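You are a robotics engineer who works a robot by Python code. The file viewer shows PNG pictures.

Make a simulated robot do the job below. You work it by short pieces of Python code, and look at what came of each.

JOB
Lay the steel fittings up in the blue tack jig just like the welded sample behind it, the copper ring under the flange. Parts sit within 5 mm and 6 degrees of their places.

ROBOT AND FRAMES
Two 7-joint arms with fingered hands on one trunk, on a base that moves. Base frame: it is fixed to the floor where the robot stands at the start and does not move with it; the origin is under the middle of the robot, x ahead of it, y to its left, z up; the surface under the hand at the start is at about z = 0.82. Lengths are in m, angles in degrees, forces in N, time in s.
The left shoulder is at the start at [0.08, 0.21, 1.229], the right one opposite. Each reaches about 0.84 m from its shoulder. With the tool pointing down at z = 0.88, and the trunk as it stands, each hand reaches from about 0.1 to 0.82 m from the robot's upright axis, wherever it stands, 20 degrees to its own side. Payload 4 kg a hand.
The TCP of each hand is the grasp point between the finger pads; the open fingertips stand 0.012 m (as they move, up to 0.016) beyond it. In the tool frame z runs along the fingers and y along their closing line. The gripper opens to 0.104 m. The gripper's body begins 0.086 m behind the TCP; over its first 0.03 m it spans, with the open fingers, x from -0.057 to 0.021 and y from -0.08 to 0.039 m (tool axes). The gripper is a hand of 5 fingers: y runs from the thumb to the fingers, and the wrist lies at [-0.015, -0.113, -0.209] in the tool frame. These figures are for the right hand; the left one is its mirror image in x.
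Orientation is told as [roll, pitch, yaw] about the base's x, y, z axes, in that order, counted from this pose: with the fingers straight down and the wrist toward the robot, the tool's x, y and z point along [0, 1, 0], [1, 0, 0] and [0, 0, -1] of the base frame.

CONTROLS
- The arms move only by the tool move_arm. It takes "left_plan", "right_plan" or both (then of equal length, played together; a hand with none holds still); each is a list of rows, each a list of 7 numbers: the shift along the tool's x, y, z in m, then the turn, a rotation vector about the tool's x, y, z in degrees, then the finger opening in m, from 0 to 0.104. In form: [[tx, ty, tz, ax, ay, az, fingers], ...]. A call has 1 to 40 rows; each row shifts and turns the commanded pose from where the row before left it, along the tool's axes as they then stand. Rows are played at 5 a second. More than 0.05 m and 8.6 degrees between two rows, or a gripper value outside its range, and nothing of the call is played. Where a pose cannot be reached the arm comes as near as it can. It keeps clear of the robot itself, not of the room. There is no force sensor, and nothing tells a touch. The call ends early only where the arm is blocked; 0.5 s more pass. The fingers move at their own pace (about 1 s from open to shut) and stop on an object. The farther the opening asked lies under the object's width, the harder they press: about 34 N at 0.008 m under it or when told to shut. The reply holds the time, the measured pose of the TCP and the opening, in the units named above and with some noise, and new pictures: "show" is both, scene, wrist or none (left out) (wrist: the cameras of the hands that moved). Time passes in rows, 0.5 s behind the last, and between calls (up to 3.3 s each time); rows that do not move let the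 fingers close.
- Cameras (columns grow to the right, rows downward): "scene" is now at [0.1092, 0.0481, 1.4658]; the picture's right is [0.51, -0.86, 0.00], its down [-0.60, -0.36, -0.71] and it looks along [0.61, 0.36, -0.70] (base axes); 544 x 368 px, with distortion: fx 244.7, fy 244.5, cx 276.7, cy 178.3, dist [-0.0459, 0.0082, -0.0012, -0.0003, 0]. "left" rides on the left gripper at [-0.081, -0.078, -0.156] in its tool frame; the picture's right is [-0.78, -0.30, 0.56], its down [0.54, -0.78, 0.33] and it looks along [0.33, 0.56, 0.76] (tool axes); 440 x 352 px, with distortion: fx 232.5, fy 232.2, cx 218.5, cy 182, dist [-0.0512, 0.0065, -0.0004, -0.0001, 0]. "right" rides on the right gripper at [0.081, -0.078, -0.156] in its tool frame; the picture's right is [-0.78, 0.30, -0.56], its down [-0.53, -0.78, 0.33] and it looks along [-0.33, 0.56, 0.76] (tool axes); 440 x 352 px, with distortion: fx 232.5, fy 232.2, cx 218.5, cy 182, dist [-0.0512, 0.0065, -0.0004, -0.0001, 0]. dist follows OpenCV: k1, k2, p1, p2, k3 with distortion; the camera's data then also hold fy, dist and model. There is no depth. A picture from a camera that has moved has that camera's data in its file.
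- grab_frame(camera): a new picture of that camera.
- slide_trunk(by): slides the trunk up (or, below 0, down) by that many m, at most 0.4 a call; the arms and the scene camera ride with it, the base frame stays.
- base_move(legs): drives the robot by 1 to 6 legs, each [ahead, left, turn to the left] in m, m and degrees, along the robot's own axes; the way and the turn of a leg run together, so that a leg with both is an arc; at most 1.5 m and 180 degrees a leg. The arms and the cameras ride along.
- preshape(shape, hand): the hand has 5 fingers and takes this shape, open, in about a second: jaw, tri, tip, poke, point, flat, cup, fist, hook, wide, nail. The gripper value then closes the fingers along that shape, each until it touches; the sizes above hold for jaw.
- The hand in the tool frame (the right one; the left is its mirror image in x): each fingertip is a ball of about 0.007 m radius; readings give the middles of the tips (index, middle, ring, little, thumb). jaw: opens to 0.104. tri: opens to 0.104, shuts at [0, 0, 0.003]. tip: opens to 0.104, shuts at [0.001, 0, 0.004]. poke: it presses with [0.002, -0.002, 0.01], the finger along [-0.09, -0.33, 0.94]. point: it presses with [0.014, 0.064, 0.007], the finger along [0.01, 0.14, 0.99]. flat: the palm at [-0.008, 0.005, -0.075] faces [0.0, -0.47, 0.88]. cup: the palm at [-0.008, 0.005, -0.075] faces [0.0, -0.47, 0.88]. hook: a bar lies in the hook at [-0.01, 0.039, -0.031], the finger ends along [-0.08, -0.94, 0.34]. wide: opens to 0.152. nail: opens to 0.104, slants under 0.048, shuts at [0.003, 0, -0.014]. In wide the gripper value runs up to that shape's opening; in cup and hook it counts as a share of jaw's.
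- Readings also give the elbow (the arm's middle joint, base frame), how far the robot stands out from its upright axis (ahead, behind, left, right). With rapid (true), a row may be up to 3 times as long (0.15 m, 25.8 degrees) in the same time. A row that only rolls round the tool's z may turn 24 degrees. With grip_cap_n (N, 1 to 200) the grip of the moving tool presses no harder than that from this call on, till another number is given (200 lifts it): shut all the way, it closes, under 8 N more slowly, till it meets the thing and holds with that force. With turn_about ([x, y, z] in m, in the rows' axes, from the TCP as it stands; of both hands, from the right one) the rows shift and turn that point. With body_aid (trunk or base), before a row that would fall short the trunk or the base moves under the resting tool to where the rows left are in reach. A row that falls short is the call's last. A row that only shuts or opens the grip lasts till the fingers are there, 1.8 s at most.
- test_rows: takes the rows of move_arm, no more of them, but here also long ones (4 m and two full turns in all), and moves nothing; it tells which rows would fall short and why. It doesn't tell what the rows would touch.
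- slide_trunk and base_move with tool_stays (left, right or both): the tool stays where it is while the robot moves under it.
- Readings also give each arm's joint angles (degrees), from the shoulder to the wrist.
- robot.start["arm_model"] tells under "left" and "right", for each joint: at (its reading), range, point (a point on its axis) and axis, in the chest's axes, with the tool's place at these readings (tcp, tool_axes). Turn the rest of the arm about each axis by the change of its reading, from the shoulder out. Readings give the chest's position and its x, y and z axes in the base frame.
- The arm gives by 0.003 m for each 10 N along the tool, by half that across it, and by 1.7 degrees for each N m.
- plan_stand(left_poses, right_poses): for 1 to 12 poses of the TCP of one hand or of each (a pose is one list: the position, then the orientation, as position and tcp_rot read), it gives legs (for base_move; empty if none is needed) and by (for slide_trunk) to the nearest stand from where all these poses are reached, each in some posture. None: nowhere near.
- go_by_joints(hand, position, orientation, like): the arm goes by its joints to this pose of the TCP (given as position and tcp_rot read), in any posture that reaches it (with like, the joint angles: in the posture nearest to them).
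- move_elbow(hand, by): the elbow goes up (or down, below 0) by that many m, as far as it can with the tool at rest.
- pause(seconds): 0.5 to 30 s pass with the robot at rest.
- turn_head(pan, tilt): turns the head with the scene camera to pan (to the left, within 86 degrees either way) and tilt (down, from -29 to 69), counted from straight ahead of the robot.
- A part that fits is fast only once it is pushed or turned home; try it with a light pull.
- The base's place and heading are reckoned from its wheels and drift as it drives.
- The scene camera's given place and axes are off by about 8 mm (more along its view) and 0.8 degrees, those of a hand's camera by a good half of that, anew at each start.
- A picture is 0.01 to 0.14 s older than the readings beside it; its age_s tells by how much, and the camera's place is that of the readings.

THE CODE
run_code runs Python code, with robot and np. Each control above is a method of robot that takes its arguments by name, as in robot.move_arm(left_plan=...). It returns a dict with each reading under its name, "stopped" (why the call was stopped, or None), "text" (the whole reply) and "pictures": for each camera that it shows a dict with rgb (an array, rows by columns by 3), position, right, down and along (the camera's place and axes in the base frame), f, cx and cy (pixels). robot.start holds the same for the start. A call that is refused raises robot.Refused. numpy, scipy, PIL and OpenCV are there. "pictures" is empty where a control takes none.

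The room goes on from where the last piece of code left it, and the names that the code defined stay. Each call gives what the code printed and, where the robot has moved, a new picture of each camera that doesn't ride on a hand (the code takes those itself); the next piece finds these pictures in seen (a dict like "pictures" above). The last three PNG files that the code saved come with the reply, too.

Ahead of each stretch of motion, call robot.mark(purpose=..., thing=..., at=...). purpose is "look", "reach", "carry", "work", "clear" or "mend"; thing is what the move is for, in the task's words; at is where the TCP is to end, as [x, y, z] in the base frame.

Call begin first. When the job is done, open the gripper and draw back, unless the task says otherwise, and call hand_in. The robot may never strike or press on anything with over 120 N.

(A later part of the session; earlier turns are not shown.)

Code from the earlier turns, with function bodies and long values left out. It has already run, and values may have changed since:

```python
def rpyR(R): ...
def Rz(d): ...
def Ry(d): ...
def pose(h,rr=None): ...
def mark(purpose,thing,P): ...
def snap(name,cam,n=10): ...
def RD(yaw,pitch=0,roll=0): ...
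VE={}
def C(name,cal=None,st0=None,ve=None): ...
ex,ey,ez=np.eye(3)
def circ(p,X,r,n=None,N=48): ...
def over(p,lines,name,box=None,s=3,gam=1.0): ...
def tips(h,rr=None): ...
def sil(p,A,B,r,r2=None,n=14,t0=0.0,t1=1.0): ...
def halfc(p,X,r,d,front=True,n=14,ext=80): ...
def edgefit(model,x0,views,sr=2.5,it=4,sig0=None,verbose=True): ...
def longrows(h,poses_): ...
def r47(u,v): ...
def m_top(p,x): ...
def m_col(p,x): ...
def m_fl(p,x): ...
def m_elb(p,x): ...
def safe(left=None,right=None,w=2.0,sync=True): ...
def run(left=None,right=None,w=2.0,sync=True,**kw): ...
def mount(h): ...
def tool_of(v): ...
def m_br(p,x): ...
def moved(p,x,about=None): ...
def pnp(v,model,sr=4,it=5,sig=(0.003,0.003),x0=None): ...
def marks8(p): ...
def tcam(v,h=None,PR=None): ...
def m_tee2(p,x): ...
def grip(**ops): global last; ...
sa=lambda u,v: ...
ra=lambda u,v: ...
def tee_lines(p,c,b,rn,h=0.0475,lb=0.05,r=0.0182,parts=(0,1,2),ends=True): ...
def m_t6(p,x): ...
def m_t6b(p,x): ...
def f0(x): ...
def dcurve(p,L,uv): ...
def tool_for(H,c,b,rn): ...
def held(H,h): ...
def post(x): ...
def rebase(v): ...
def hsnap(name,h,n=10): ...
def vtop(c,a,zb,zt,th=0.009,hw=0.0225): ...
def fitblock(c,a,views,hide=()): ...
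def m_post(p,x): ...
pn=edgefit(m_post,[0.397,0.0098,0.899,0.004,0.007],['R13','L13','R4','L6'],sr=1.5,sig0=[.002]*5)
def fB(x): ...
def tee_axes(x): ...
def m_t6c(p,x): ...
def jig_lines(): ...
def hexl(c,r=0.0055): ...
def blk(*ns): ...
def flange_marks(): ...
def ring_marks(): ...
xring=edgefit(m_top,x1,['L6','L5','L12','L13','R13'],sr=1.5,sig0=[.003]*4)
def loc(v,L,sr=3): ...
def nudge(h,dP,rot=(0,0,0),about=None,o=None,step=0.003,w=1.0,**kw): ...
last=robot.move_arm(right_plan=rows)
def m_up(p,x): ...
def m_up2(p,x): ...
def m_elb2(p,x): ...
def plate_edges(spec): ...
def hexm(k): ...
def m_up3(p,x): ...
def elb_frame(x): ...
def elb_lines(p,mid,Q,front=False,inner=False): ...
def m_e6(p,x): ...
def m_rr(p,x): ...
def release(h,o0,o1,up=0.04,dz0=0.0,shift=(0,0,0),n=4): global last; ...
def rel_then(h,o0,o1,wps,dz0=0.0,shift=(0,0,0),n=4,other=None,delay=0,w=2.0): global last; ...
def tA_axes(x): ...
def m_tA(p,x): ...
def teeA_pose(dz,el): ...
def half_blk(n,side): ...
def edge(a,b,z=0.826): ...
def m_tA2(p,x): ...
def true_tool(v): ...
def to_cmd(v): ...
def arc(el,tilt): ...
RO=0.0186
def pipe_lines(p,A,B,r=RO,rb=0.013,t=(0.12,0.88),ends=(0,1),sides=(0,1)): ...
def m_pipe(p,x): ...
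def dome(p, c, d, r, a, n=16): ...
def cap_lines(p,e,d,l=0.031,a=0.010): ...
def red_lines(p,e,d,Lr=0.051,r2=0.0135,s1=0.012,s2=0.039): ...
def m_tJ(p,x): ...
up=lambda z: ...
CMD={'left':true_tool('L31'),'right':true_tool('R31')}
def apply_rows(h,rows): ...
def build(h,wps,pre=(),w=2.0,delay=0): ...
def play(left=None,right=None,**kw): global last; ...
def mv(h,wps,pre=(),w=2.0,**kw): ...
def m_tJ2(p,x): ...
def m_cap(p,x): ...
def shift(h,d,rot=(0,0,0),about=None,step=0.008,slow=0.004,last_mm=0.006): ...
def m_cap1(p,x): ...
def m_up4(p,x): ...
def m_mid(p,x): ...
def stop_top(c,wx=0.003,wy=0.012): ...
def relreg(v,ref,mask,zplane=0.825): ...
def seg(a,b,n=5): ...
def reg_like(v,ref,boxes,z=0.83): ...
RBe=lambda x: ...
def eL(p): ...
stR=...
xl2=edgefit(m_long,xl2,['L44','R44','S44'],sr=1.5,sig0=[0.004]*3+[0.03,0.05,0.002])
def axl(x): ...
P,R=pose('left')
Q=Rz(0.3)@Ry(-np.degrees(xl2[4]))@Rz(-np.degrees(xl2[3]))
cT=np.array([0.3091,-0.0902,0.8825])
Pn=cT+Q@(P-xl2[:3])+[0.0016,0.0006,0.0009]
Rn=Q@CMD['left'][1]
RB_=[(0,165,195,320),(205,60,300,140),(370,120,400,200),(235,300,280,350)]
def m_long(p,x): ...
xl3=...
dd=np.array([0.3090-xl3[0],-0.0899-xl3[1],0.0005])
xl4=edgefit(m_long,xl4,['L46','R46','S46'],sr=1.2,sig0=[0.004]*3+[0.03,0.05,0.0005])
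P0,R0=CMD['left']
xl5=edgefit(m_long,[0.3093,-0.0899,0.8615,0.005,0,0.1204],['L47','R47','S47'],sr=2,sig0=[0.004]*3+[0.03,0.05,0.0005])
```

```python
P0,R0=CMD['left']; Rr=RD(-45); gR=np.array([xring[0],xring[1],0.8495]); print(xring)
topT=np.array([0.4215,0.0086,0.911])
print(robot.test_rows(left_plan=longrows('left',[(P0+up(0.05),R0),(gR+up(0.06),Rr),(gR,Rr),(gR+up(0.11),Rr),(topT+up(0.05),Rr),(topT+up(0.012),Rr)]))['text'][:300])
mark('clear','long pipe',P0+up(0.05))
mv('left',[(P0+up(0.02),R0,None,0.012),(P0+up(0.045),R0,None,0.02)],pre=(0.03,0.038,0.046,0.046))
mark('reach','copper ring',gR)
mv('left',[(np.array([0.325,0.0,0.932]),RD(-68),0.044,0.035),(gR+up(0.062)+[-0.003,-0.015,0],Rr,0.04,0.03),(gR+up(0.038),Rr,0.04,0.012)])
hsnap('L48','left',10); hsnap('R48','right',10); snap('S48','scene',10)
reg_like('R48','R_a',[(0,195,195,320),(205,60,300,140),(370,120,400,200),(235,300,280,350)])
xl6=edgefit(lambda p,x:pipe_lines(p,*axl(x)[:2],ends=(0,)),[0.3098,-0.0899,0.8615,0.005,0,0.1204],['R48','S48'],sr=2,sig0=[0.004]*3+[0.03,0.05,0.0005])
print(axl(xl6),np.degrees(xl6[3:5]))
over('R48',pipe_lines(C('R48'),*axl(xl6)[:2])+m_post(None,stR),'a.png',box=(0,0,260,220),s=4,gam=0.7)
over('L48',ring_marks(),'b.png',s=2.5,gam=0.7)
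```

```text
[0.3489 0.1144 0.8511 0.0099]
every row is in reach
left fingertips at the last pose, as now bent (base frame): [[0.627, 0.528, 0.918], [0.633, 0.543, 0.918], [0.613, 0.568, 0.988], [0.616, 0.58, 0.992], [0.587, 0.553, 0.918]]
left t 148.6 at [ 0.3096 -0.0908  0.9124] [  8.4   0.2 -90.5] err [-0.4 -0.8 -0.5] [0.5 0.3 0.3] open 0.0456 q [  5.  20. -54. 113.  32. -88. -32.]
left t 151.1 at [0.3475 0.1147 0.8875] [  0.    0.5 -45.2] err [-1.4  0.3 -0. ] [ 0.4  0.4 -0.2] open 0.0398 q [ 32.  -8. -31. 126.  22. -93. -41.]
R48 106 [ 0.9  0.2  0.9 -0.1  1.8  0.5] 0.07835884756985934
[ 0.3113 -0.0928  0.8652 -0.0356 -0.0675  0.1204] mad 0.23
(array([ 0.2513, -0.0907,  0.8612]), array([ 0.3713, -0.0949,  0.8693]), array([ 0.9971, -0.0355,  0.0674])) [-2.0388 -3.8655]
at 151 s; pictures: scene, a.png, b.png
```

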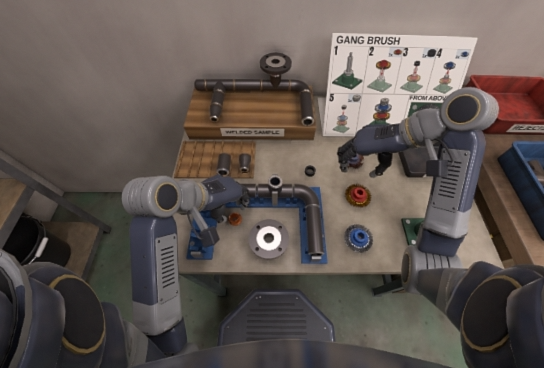

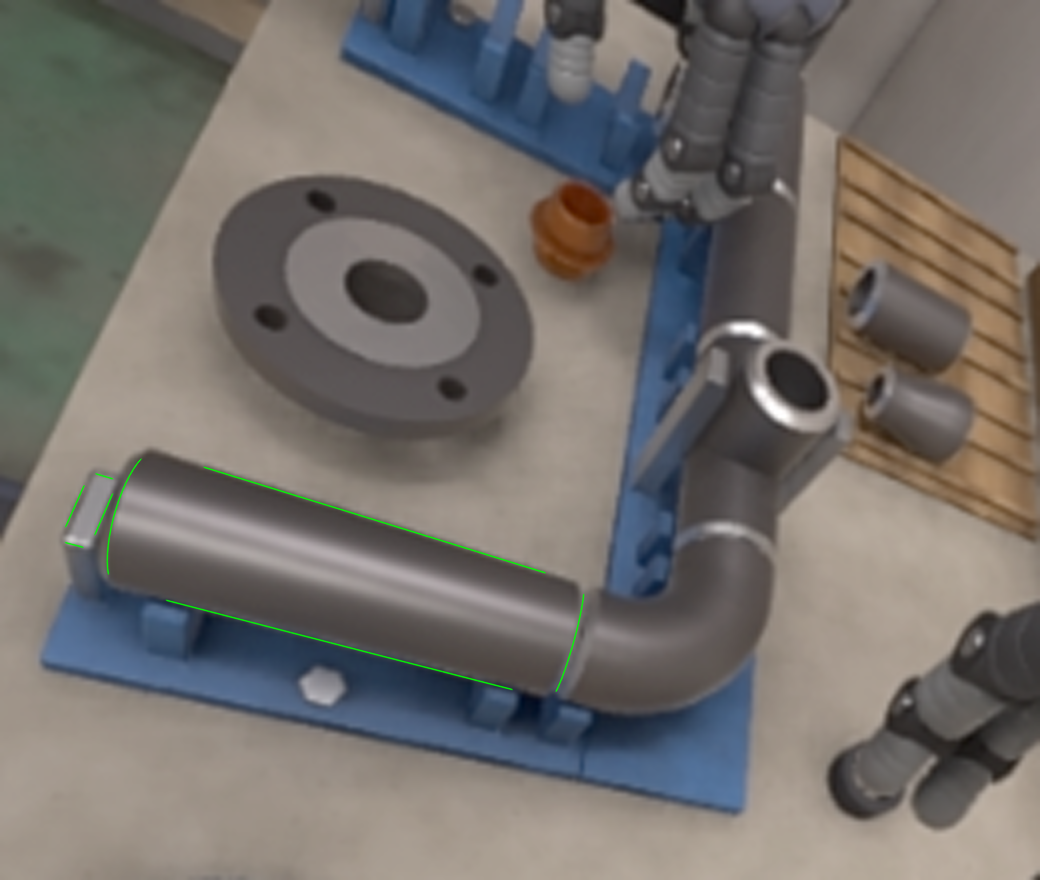

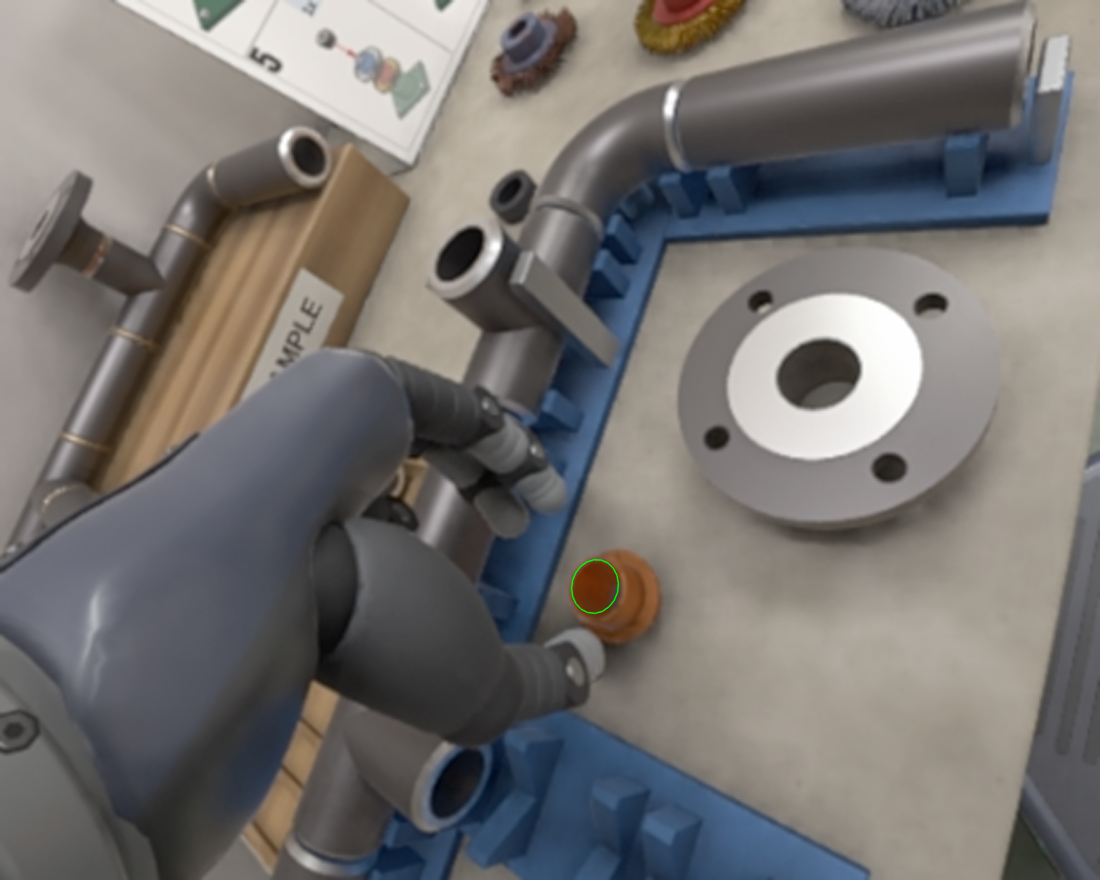

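```python
loc('L48',flange_marks()+m_post(None,pn)+m_post(None,stR)+ring_marks()+half_blk('b2',1)+half_blk('b3',1),sr=2.5)
xl6=edgefit(lambda p,x:pipe_lines(p,*axl(x)[:2],ends=() if p['cam']=='left' else (0,1)),[0.3105,-0.0899,0.8615,0.005,0,0.1204],['R48','L48'],sr=2,sig0=[0.004]*3+[0.03,0.05,0.0005])
print(axl(xl6),np.degrees(xl6[3:5]))
def m_bore(p,x): return [circ(p,x[:3],x[3],ez,N=24)]
xb=edgefit(m_bore,[*topT,0.013],['L48','R48','S48'],sr=2)
over('L48',pipe_lines(C('L48'),*axl(xl6)[:2])+m_post(None,stR)+m_bore(None,xb)+flange_marks(),'a.png',box=(160,0,440,220),s=4,gam=0.7)
over('L48',[],'b.png',box=(215,205,285,275),s=12,gam=0.7)
over('R48',[],'c.png',box=(120,35,170,80),s=16,gam=0.7)
```

```text
L48 shift mm [ 1.3 -0.4  0.2] turn [-0.07  0.08 -0.09]
[ 0.3105 -0.0902  0.8609  0.0081  0.0088  0.1212] mad 0.18
(array([ 0.2499, -0.0907,  0.8615]), array([ 0.371 , -0.0897,  0.8604]), array([ 0.9999,  0.0081, -0.0088])) [0.4654 0.5059]
[0.422  0.0087 0.9105 0.0124] mad 0.18
at 151 s; pictures: a.png, b.png, c.png
```

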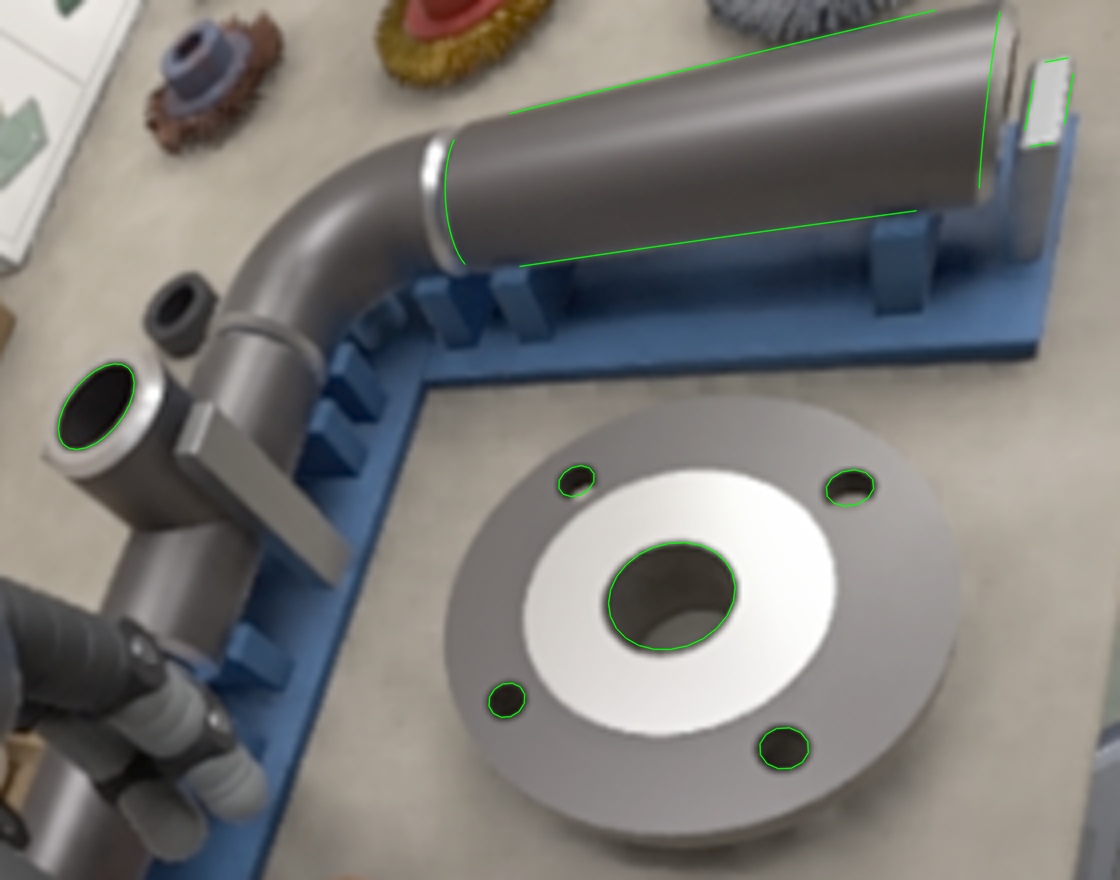

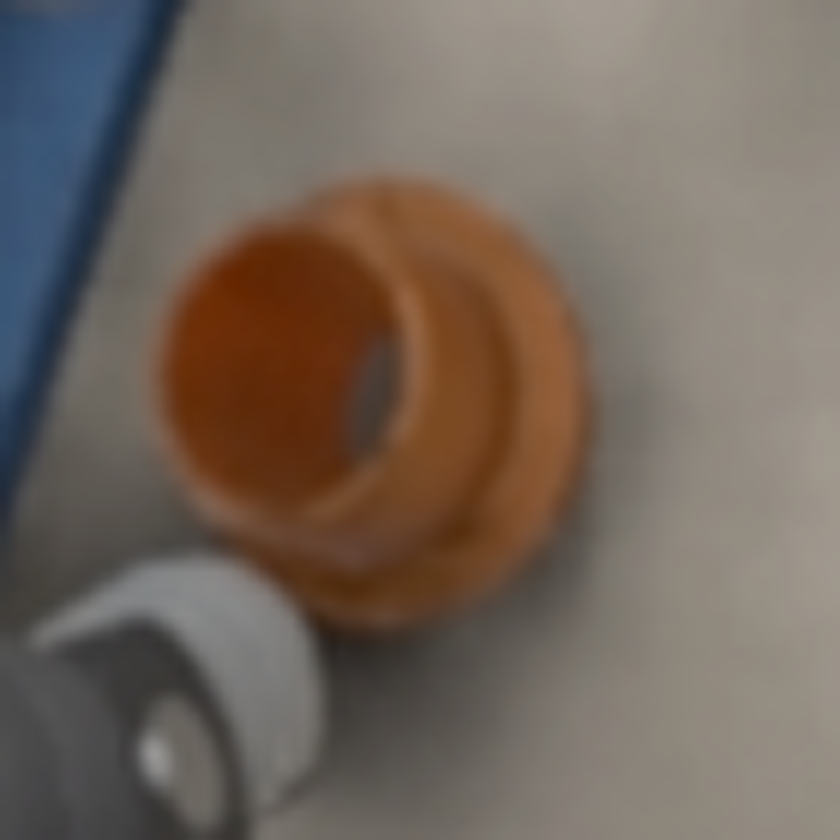

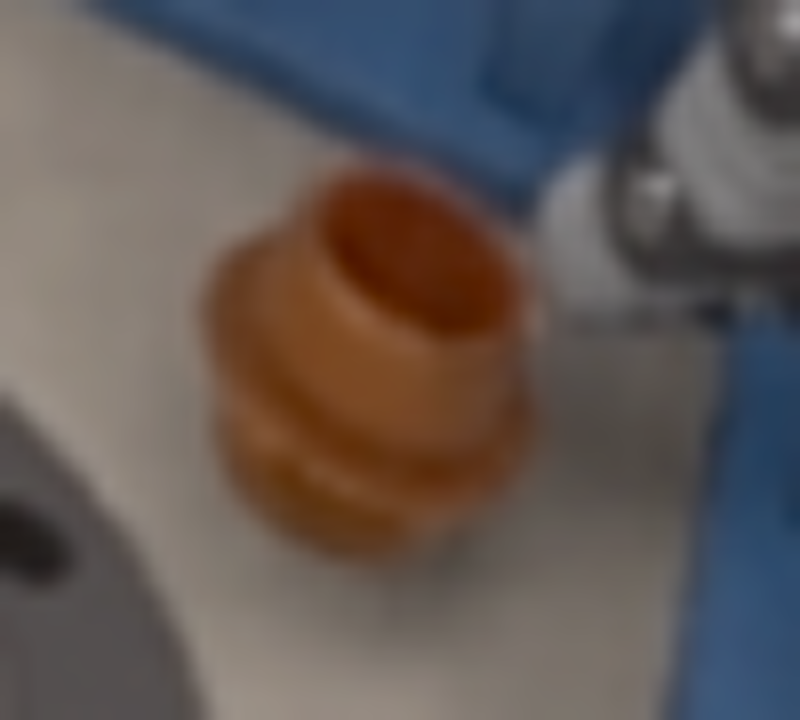

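```python
def ring_lines(p,c,ax,g,low=True):
    # c: centre of the collar; g: half height, bore r, tip r, root r, collar r, collar half thickness
    H,rb,rt,rr,rc,tc=g; c=np.array(c); ax=np.array(ax,float); L=[circ(p,c+H*ax,rb,ax,N=20)]
    L+=sil(p,c+tc*ax,c+H*ax,rr,rt,n=5,t0=0.45,t1=0.9)
    L+=[halfc(p,c+tc*ax,rr,ax,ext=60,n=10),halfc(p,c-tc*ax,rc,ax,ext=80,n=16)]
    if low: L+=[halfc(p,c-H*ax,rt,ax,ext=50,n=10)]
    return L
xr=edgefit(lambda p,x:ring_lines(p,x[:3],ez,x[3:],low=p['cam']=='right'),[0.3489,0.1144,0.8357,0.0157,0.0099,0.011,0.013,0.018,0.0015],['L48','R48','R_a'],sr=1.5,sig0=[0.002]*9)
over('L48',ring_lines(C('L48'),xr[:3],ez,xr[3:]),'b.png',box=(215,205,285,275),s=12,gam=0.7)
over('R48',ring_lines(C('R48'),xr[:3],ez,xr[3:]),'c.png',box=(120,35,170,80),s=16,gam=0.7)
over('L48',[],'a.png',box=(0,55,90,135),s=10,gam=0.7)
print(true_tool('L48')[0],CMD['left'][0], rpyR(true_tool('L48')[1]))
print(np.array(last['left_fingertips']))
```

```text
[0.3487 0.1142 0.836  0.0154 0.0103 0.0126 0.014  0.0172 0.0033] mad 0.16
[0.3486 0.1139 0.8875] [0.3489 0.1144 0.8875] [ -0.107    0.5055 -45.2876]
[[-0.0086  0.0266  0.0045]
 [ 0.0089  0.0269  0.0035]
 [ 0.0251 -0.0071 -0.0547]
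 [ 0.036  -0.008  -0.0618]
 [ 0.0002 -0.0286  0.0036]]
at 151 s; pictures: b.png, c.png, a.png
```

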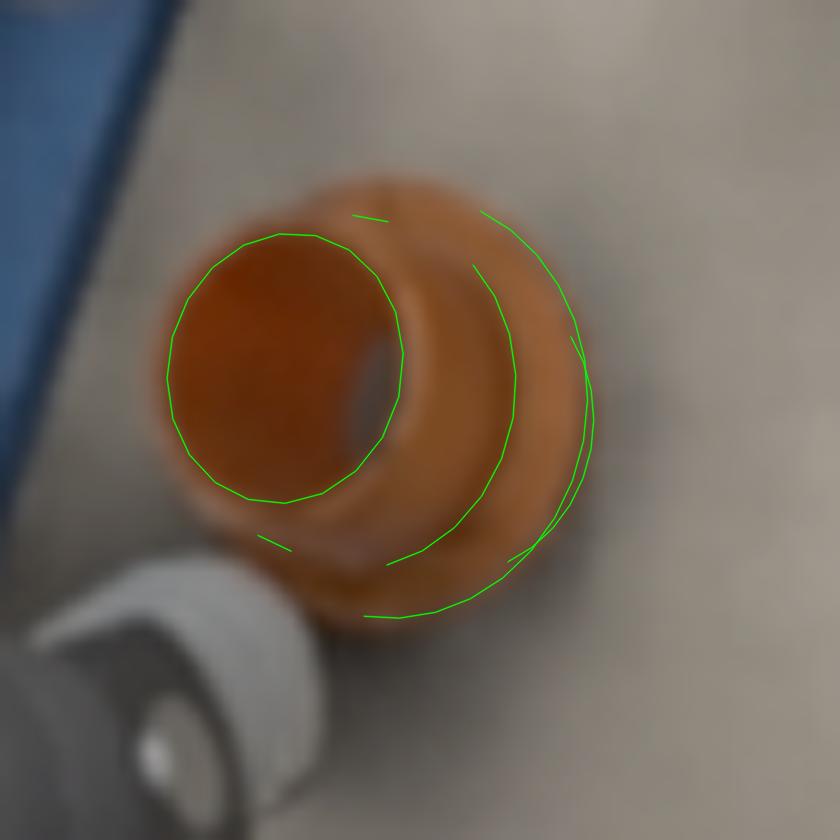

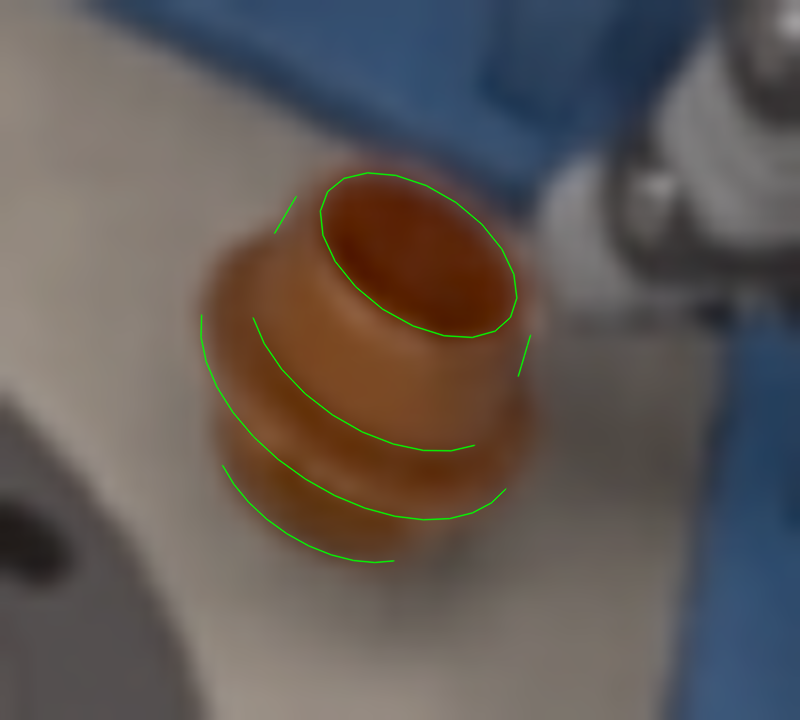

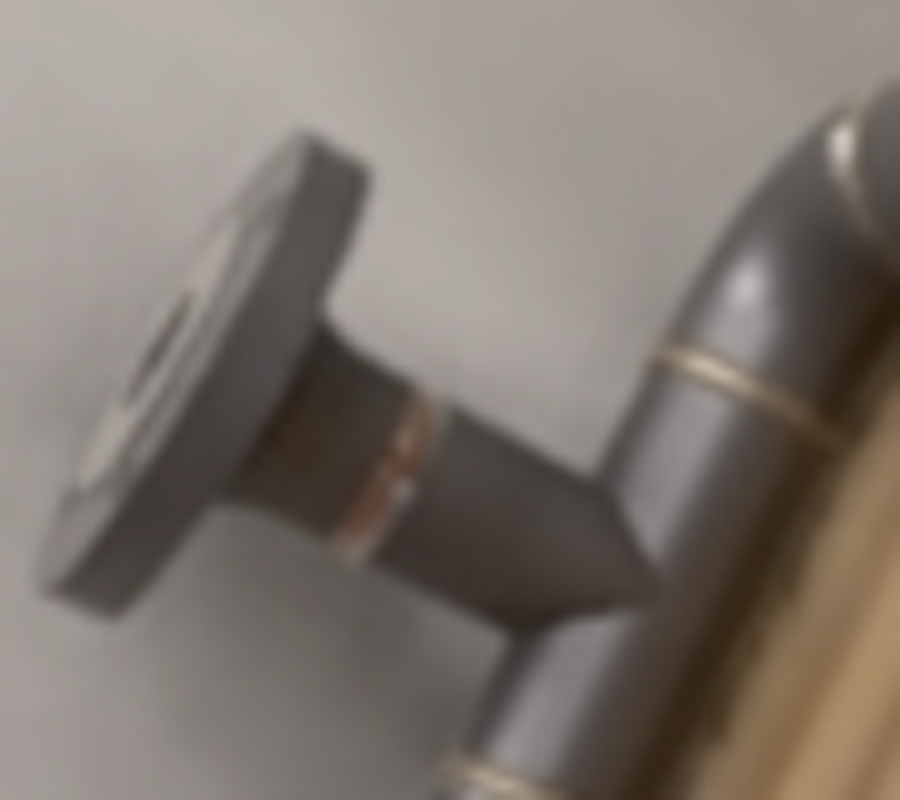

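```python
Pt,Rt=true_tool('L48'); P0,R0=CMD['left']
gR=np.array([xr[0],xr[1],0.850]); Pn=P0+(gR-Pt); Rn=Rr@Rt.T@R0
mark('reach','copper ring',gR)
mv('left',[(Pn+up(0.02),Rn,0.038,0.012),(Pn+up(0.005),Rn,0.035,0.008),(Pn,Rn,0.034,0.004)],w=1.2)
hsnap('L49','left',10); hsnap('R49','right',10)
loc('L49',flange_marks()+m_post(None,pn)+ring_marks()+half_blk('b3',1),sr=2.5)
Pt,Rt=true_tool('L49'); print(Pt,rpyR(Rt),'ring in tool',(np.array([xr[0],xr[1],0.846])-Pt)@Rt); print(np.array(last['left_fingertips']))
over('L49',ring_marks(),'a.png',box=(160,150,300,290),s=6,gam=0.7)
over('R49',[],'b.png',box=(100,0,200,100),s=8,gam=0.7)
```

```text
left t 152.8 at [0.3474 0.1138 0.849 ] [  0.2  -0.1 -44.9] err [-1.6 -0.9 -1. ] [ 0.4  0.2 -0.2] open 0.0348 q [ 32. -14. -28. 122.  21. -85. -48.]
L49 shift mm [ 1.6 -0.  -0.1] turn [-0.08  0.06  0.04]
[0.3488 0.1137 0.8488] [  0.1058  -0.1118 -44.8549] ring in tool [ 0.0003 -0.0005  0.0028]
[[-0.0093  0.0252  0.004 ]
 [ 0.0092  0.0242  0.0044]
 [ 0.0251 -0.0071 -0.0547]
 [ 0.036  -0.008  -0.0618]
 [ 0.0003 -0.0249  0.003 ]]
at 153 s; pictures: scene, a.png, b.png
```

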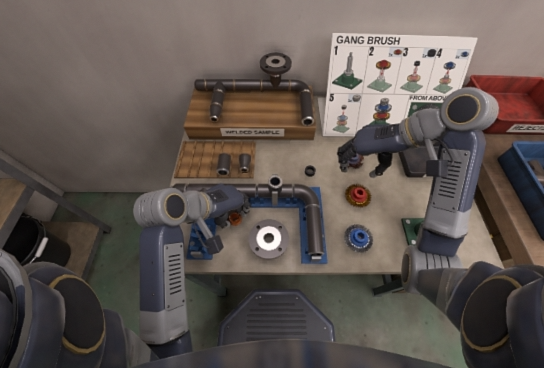

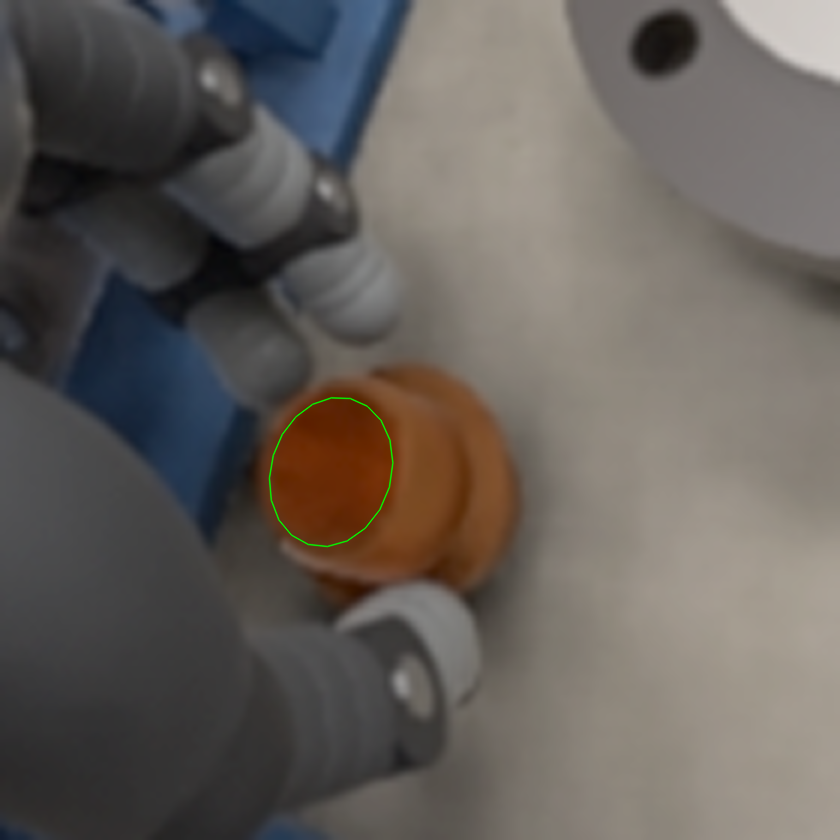

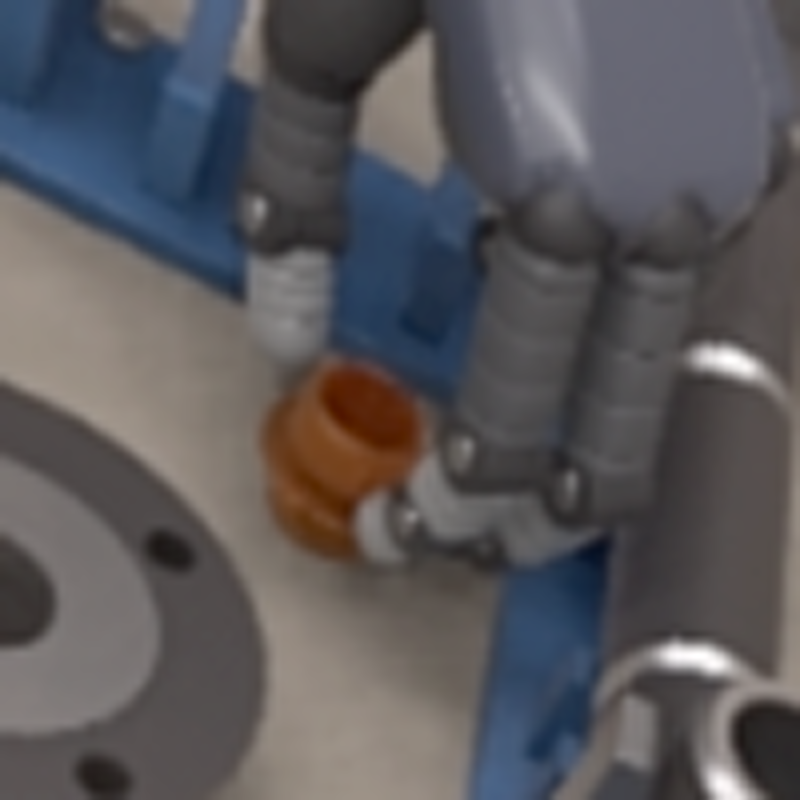

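```python
play(left=[[0,0,0,0,0,0,0.025],[0,0,0,0,0,0,0.013]])
print(np.array(last['left_fingertips']))
hsnap('L50','left',10); hsnap('R50','right',10)
over('L50',ring_marks(),'a.png',box=(160,150,300,290),s=6,gam=0.7)
over('R50',[],'b.png',box=(100,0,200,100),s=8,gam=0.7)
```

```text
left t 154.3 at [0.3474 0.1139 0.8492] [  0.2  -0.2 -44.9] err [-1.5 -0.8 -0.8] [ 0.3  0.1 -0.2] open 0.0192 q [ 32. -14. -28. 122.  21. -85. -48.]
[[-0.0106  0.016   0.0031]
 [ 0.0093  0.0171  0.003 ]
 [ 0.0246 -0.0065 -0.0616]
 [ 0.0362 -0.0079 -0.0679]
 [-0.0003 -0.0148  0.003 ]]
at 154 s; pictures: scene, a.png, b.png
```

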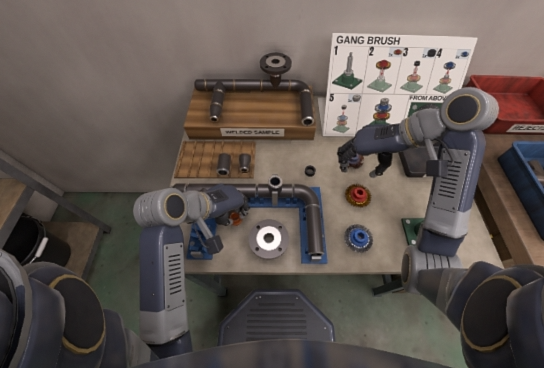

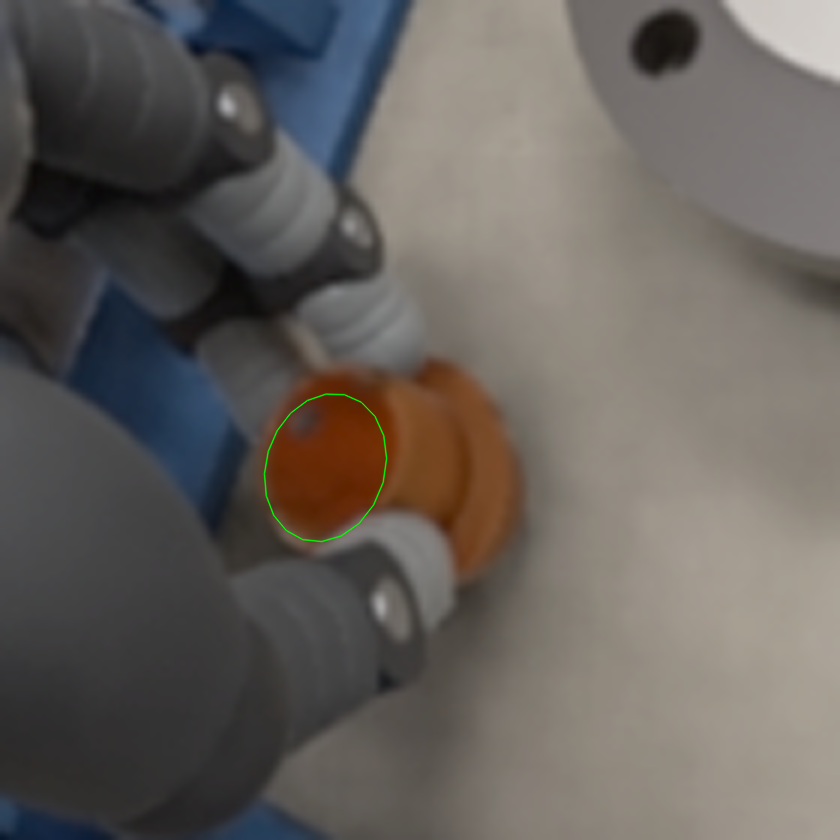

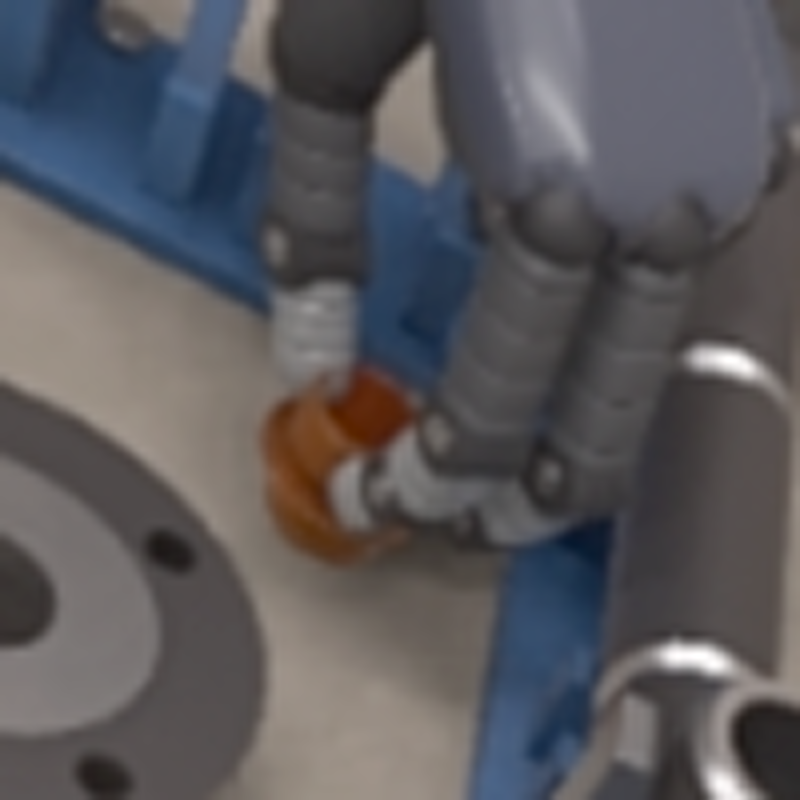

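```python
P0,R0=CMD['left']; hv=np.array([xb[0]+0.0008,xb[1]+0.0012,0.953])
mark('carry','copper ring',hv-up(0.027))
mv('left',[(P0+up(0.012),R0,None,0.007),(P0+up(0.06)+[0.003,-0.004,0],R0,None,0.02),(np.array([0.378,0.072,0.958]),R0,None,0.028),(hv+up(0.012)+[-0.005,0.007,0],R0,None,0.02),(hv,R0,None,0.008)])
print(np.array(last['left_fingertips']))
hsnap('L51','left',10); hsnap('R51','right',10); snap('S51','scene',10)
over('L51',m_bore(None,xb)+m_post(None,pn)+flange_marks()+blk('b2'),'a.png',box=(140,100,440,352),s=4,gam=0.7)
over('R51',m_bore(None,xb)+m_post(None,pn),'b.png',box=(150,0,280,140),s=7,gam=0.7)
```

```text
left t 157.4 at [0.42   0.0093 0.9526] [  0.2  -0.1 -44.9] err [-2.8 -0.6 -0.4] [ 0.4  0.2 -0.2] open 0.0199 q [ 12.  26. -41. 114.  24. -94.  -3.]
[[-0.0092  0.0163  0.0026]
 [ 0.008   0.0158  0.0034]
 [ 0.0251 -0.0041 -0.0667]
 [ 0.037  -0.0055 -0.0712]
 [-0.001  -0.0161  0.0026]]
at 157 s; pictures: scene, a.png, b.png
```

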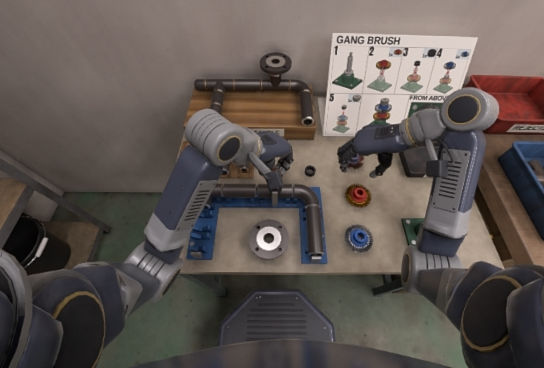

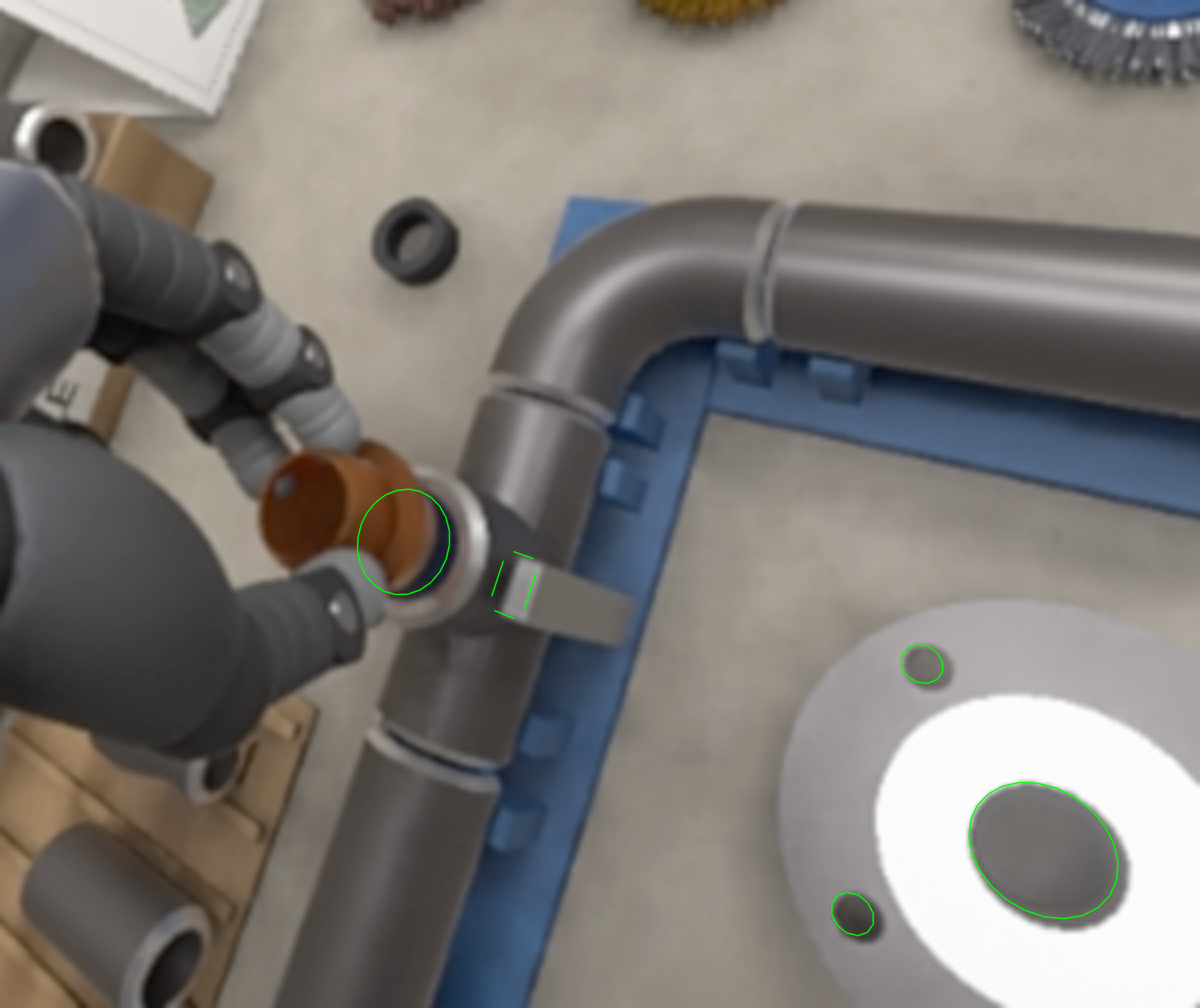

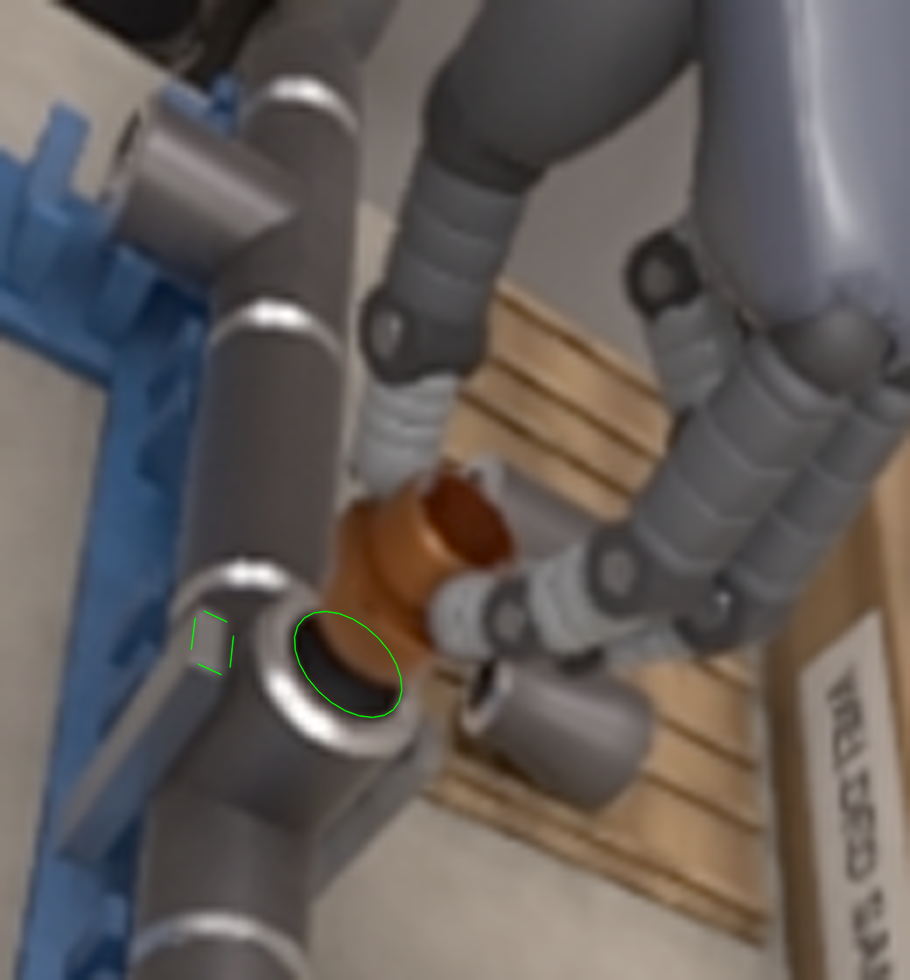

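```python
RB2=[(0,195,195,320),(0,100,180,195),(370,120,400,200),(235,300,280,350),(50,40,160,110)]
reg_like('R51','R48',RB2)
loc('L51',flange_marks()[:2]+flange_marks()[4:5]+m_post(None,pn)+pipe_lines(C('L51'),*axl(xl6)[:2],ends=(1,),t=(0.4,0.9)),sr=3)
def ring_lines(p,c,ax,g,low=True,ex_=80):
    H,rb,rs,rc,tc=g; c=np.array(c); ax=np.array(ax,float); L=[circ(p,c+H*ax,rb,ax,N=20)]
    L+=[halfc(p,c+tc*ax,rs,ax,ext=50,n=8),halfc(p,c-tc*ax,rc,ax,ext=ex_,n=18)]
    if low: L+=[halfc(p,c-H*ax,rs,ax,ext=50,n=10)]
    return L
xr=edgefit(lambda p,x:ring_lines(p,x[:3],ez,x[3:],low=p['cam']=='right',ex_=100),[0.3487,0.1142,0.8357,0.0157,0.0101,0.0125,0.018,0.0015],['L48','L49','R48','R_a'],sr=1.5,sig0=[0.002]*8)
gRing=xr[3:]
def axv(a,b): v=np.array([a,b,1.0]); return v/np.linalg.norm(v)
def m_ringh(p,x): return ring_lines(p,x[:3],axv(*x[3:5]),gRing,ex_=70)
xh=edgefit(m_ringh,[0.4205,0.008,0.939,0.05,-0.05],['L51','R51'],sr=3,sig0=[0.004]*3+[0.15,0.15])
xh=edgefit(m_ringh,xh,['L51','R51'],sr=1.5,sig0=[0.004]*3+[0.15,0.15]); print(np.degrees(xh[3:5]))
def tee_top(p,c): return [halfc(p,c[:3],0.0126,ez,ext=60,n=10),halfc(p,c[:3]-0.0033*ez,RO,ez,ext=80,n=14)]
xb2=edgefit(tee_top,xb[:3],['L51','R51'],sr=1.5)
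over('L51',m_ringh(C('L51'),xh)+tee_top(C('L51'),xb2)+m_post(None,pn),'a.png',box=(190,195,290,275),s=10,gam=0.7)
over('R51',m_ringh(C('R51'),xh)+tee_top(C('R51'),xb2)+m_post(None,pn),'b.png',box=(170,55,240,120),s=13,gam=0.7)
over('L49',ring_lines(C('L49'),xr[:3],ez,gRing,ex_=100),'c.png',box=(190,195,260,265),s=10,gam=0.7)
```

```text
R51 96 [ 1.1  0.3  0.8 -0.2  1.9  0.6] 0.044195261365203464
L51 shift mm [ 1.5  0.1 -1. ] turn [-0.28 -0.04  0.29]
[0.3487 0.1143 0.837  0.0143 0.0104 0.0147 0.0177 0.0031] mad 0.21
[0.4212 0.0081 0.94   0.0111 0.0442] mad 0.44
[0.4211 0.0081 0.9402 0.0052 0.0442] mad 0.29
[0.2989 2.5305]
[0.4215 0.0086 0.91  ] mad 0.18
at 157 s; pictures: a.png, b.png, c.png
```

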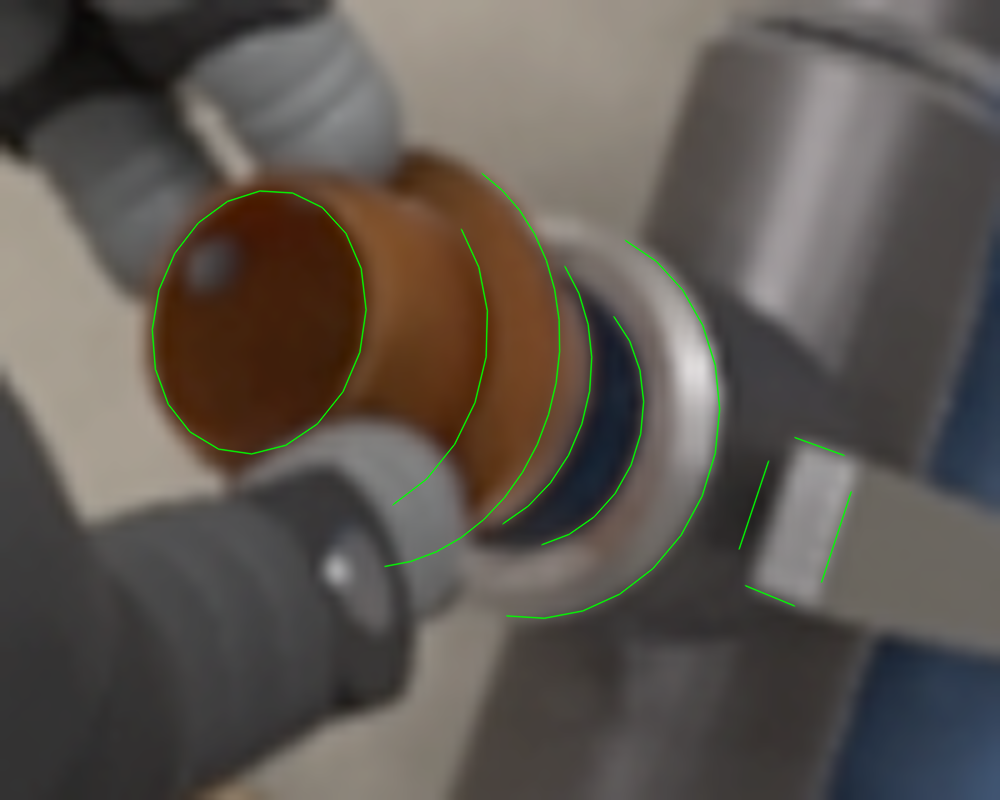

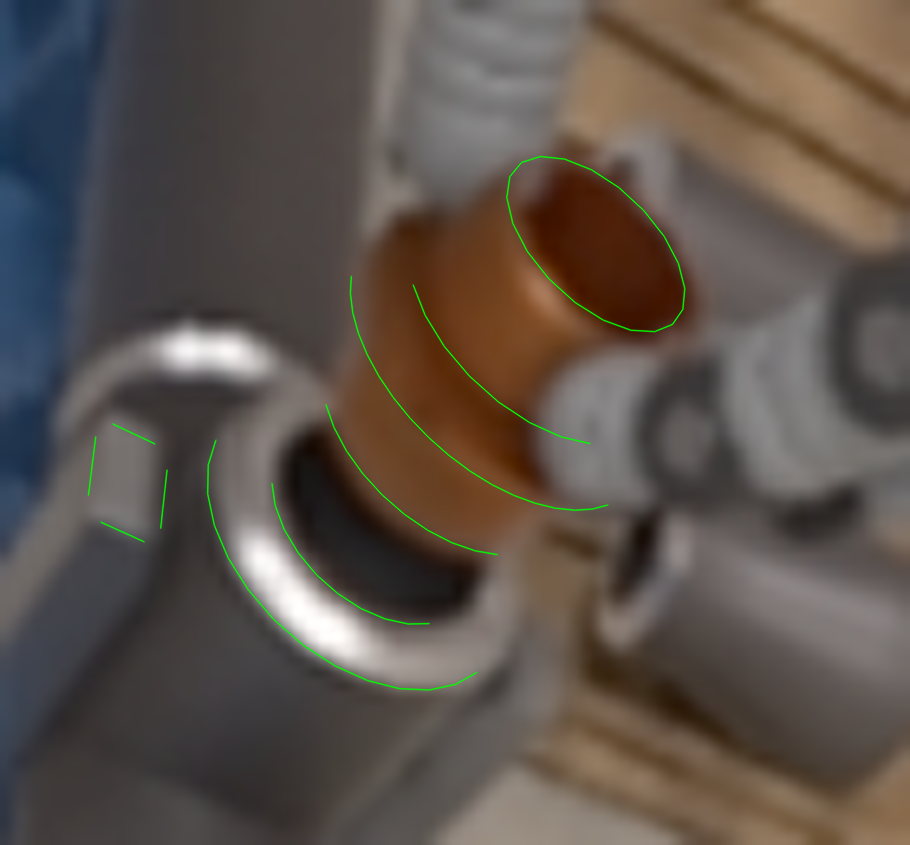

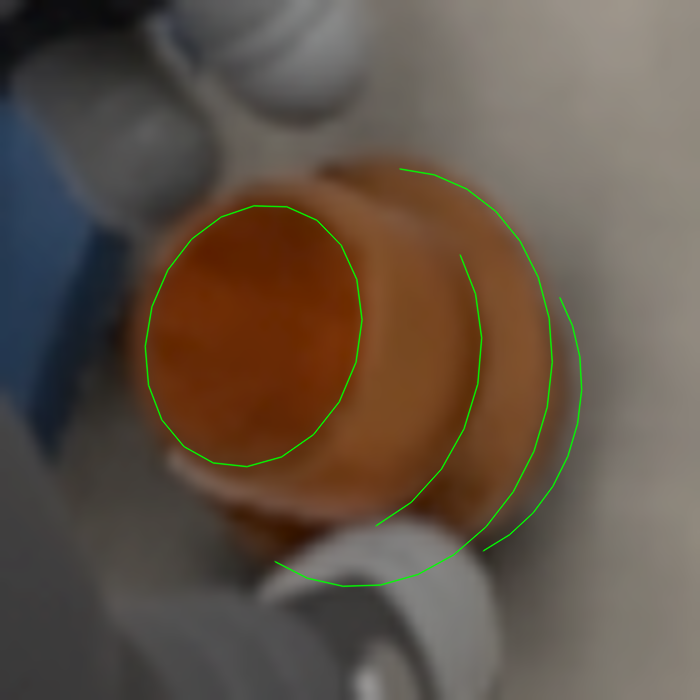

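```python
gRing=np.array([0.0157,0.0102,0.0124,0.0178,0.0018])
def m_ringh(p,x):
    c=x[:3]; ax=axv(*x[3:5]); H,rb,rs,rc,tc=gRing
    L=[circ(p,c+H*ax,rb,ax,N=20),halfc(p,c-H*ax,rs,ax,ext=50,n=12)]
    if p['cam']=='left': L+=[halfc(p,c-tc*ax,rc,ax,ext=95,n=24)[::1],halfc(p,c+tc*ax,rs,ax,ext=45,n=8)]
    else: L+=[halfc(p,c-tc*ax,rc,ax,ext=85,n=18)]
    return L
x0_=edgefit(m_ringh,[0.3487,0.1143,0.8357,0,0],['L49','R48'],sr=1.5,sig0=[0.004]*3+[0.15,0.15]); print(np.degrees(x0_[3:]))
xh=edgefit(m_ringh,[0.4211,0.008,0.9388,0.0,0.02],['L51','R51'],sr=1.5,sig0=[0.004]*3+[0.15,0.15]); print(np.degrees(xh[3:]),'bottom',xh[:3]-0.0157*axv(*xh[3:]))
over('L51',m_ringh(C('L51'),xh)+tee_top(C('L51'),xb2),'a.png',box=(190,195,290,275),s=10,gam=0.7)
over('R51',m_ringh(C('R51'),xh)+tee_top(C('R51'),xb2),'b.png',box=(170,55,240,120),s=13,gam=0.7)
over('L49',m_ringh(C('L49'),x0_),'c.png',box=(190,195,260,265),s=10,gam=0.7)
```

```text
[ 0.3486  0.1141  0.8358 -0.0155 -0.0096] mad 0.21
[-0.8874 -0.5473]
[0.4206 0.0082 0.9385 0.0331 0.0297] mad 0.30
[1.8967 1.7037] bottom [0.4201 0.0077 0.9228]
at 157 s; pictures: a.png, b.png, c.png
```

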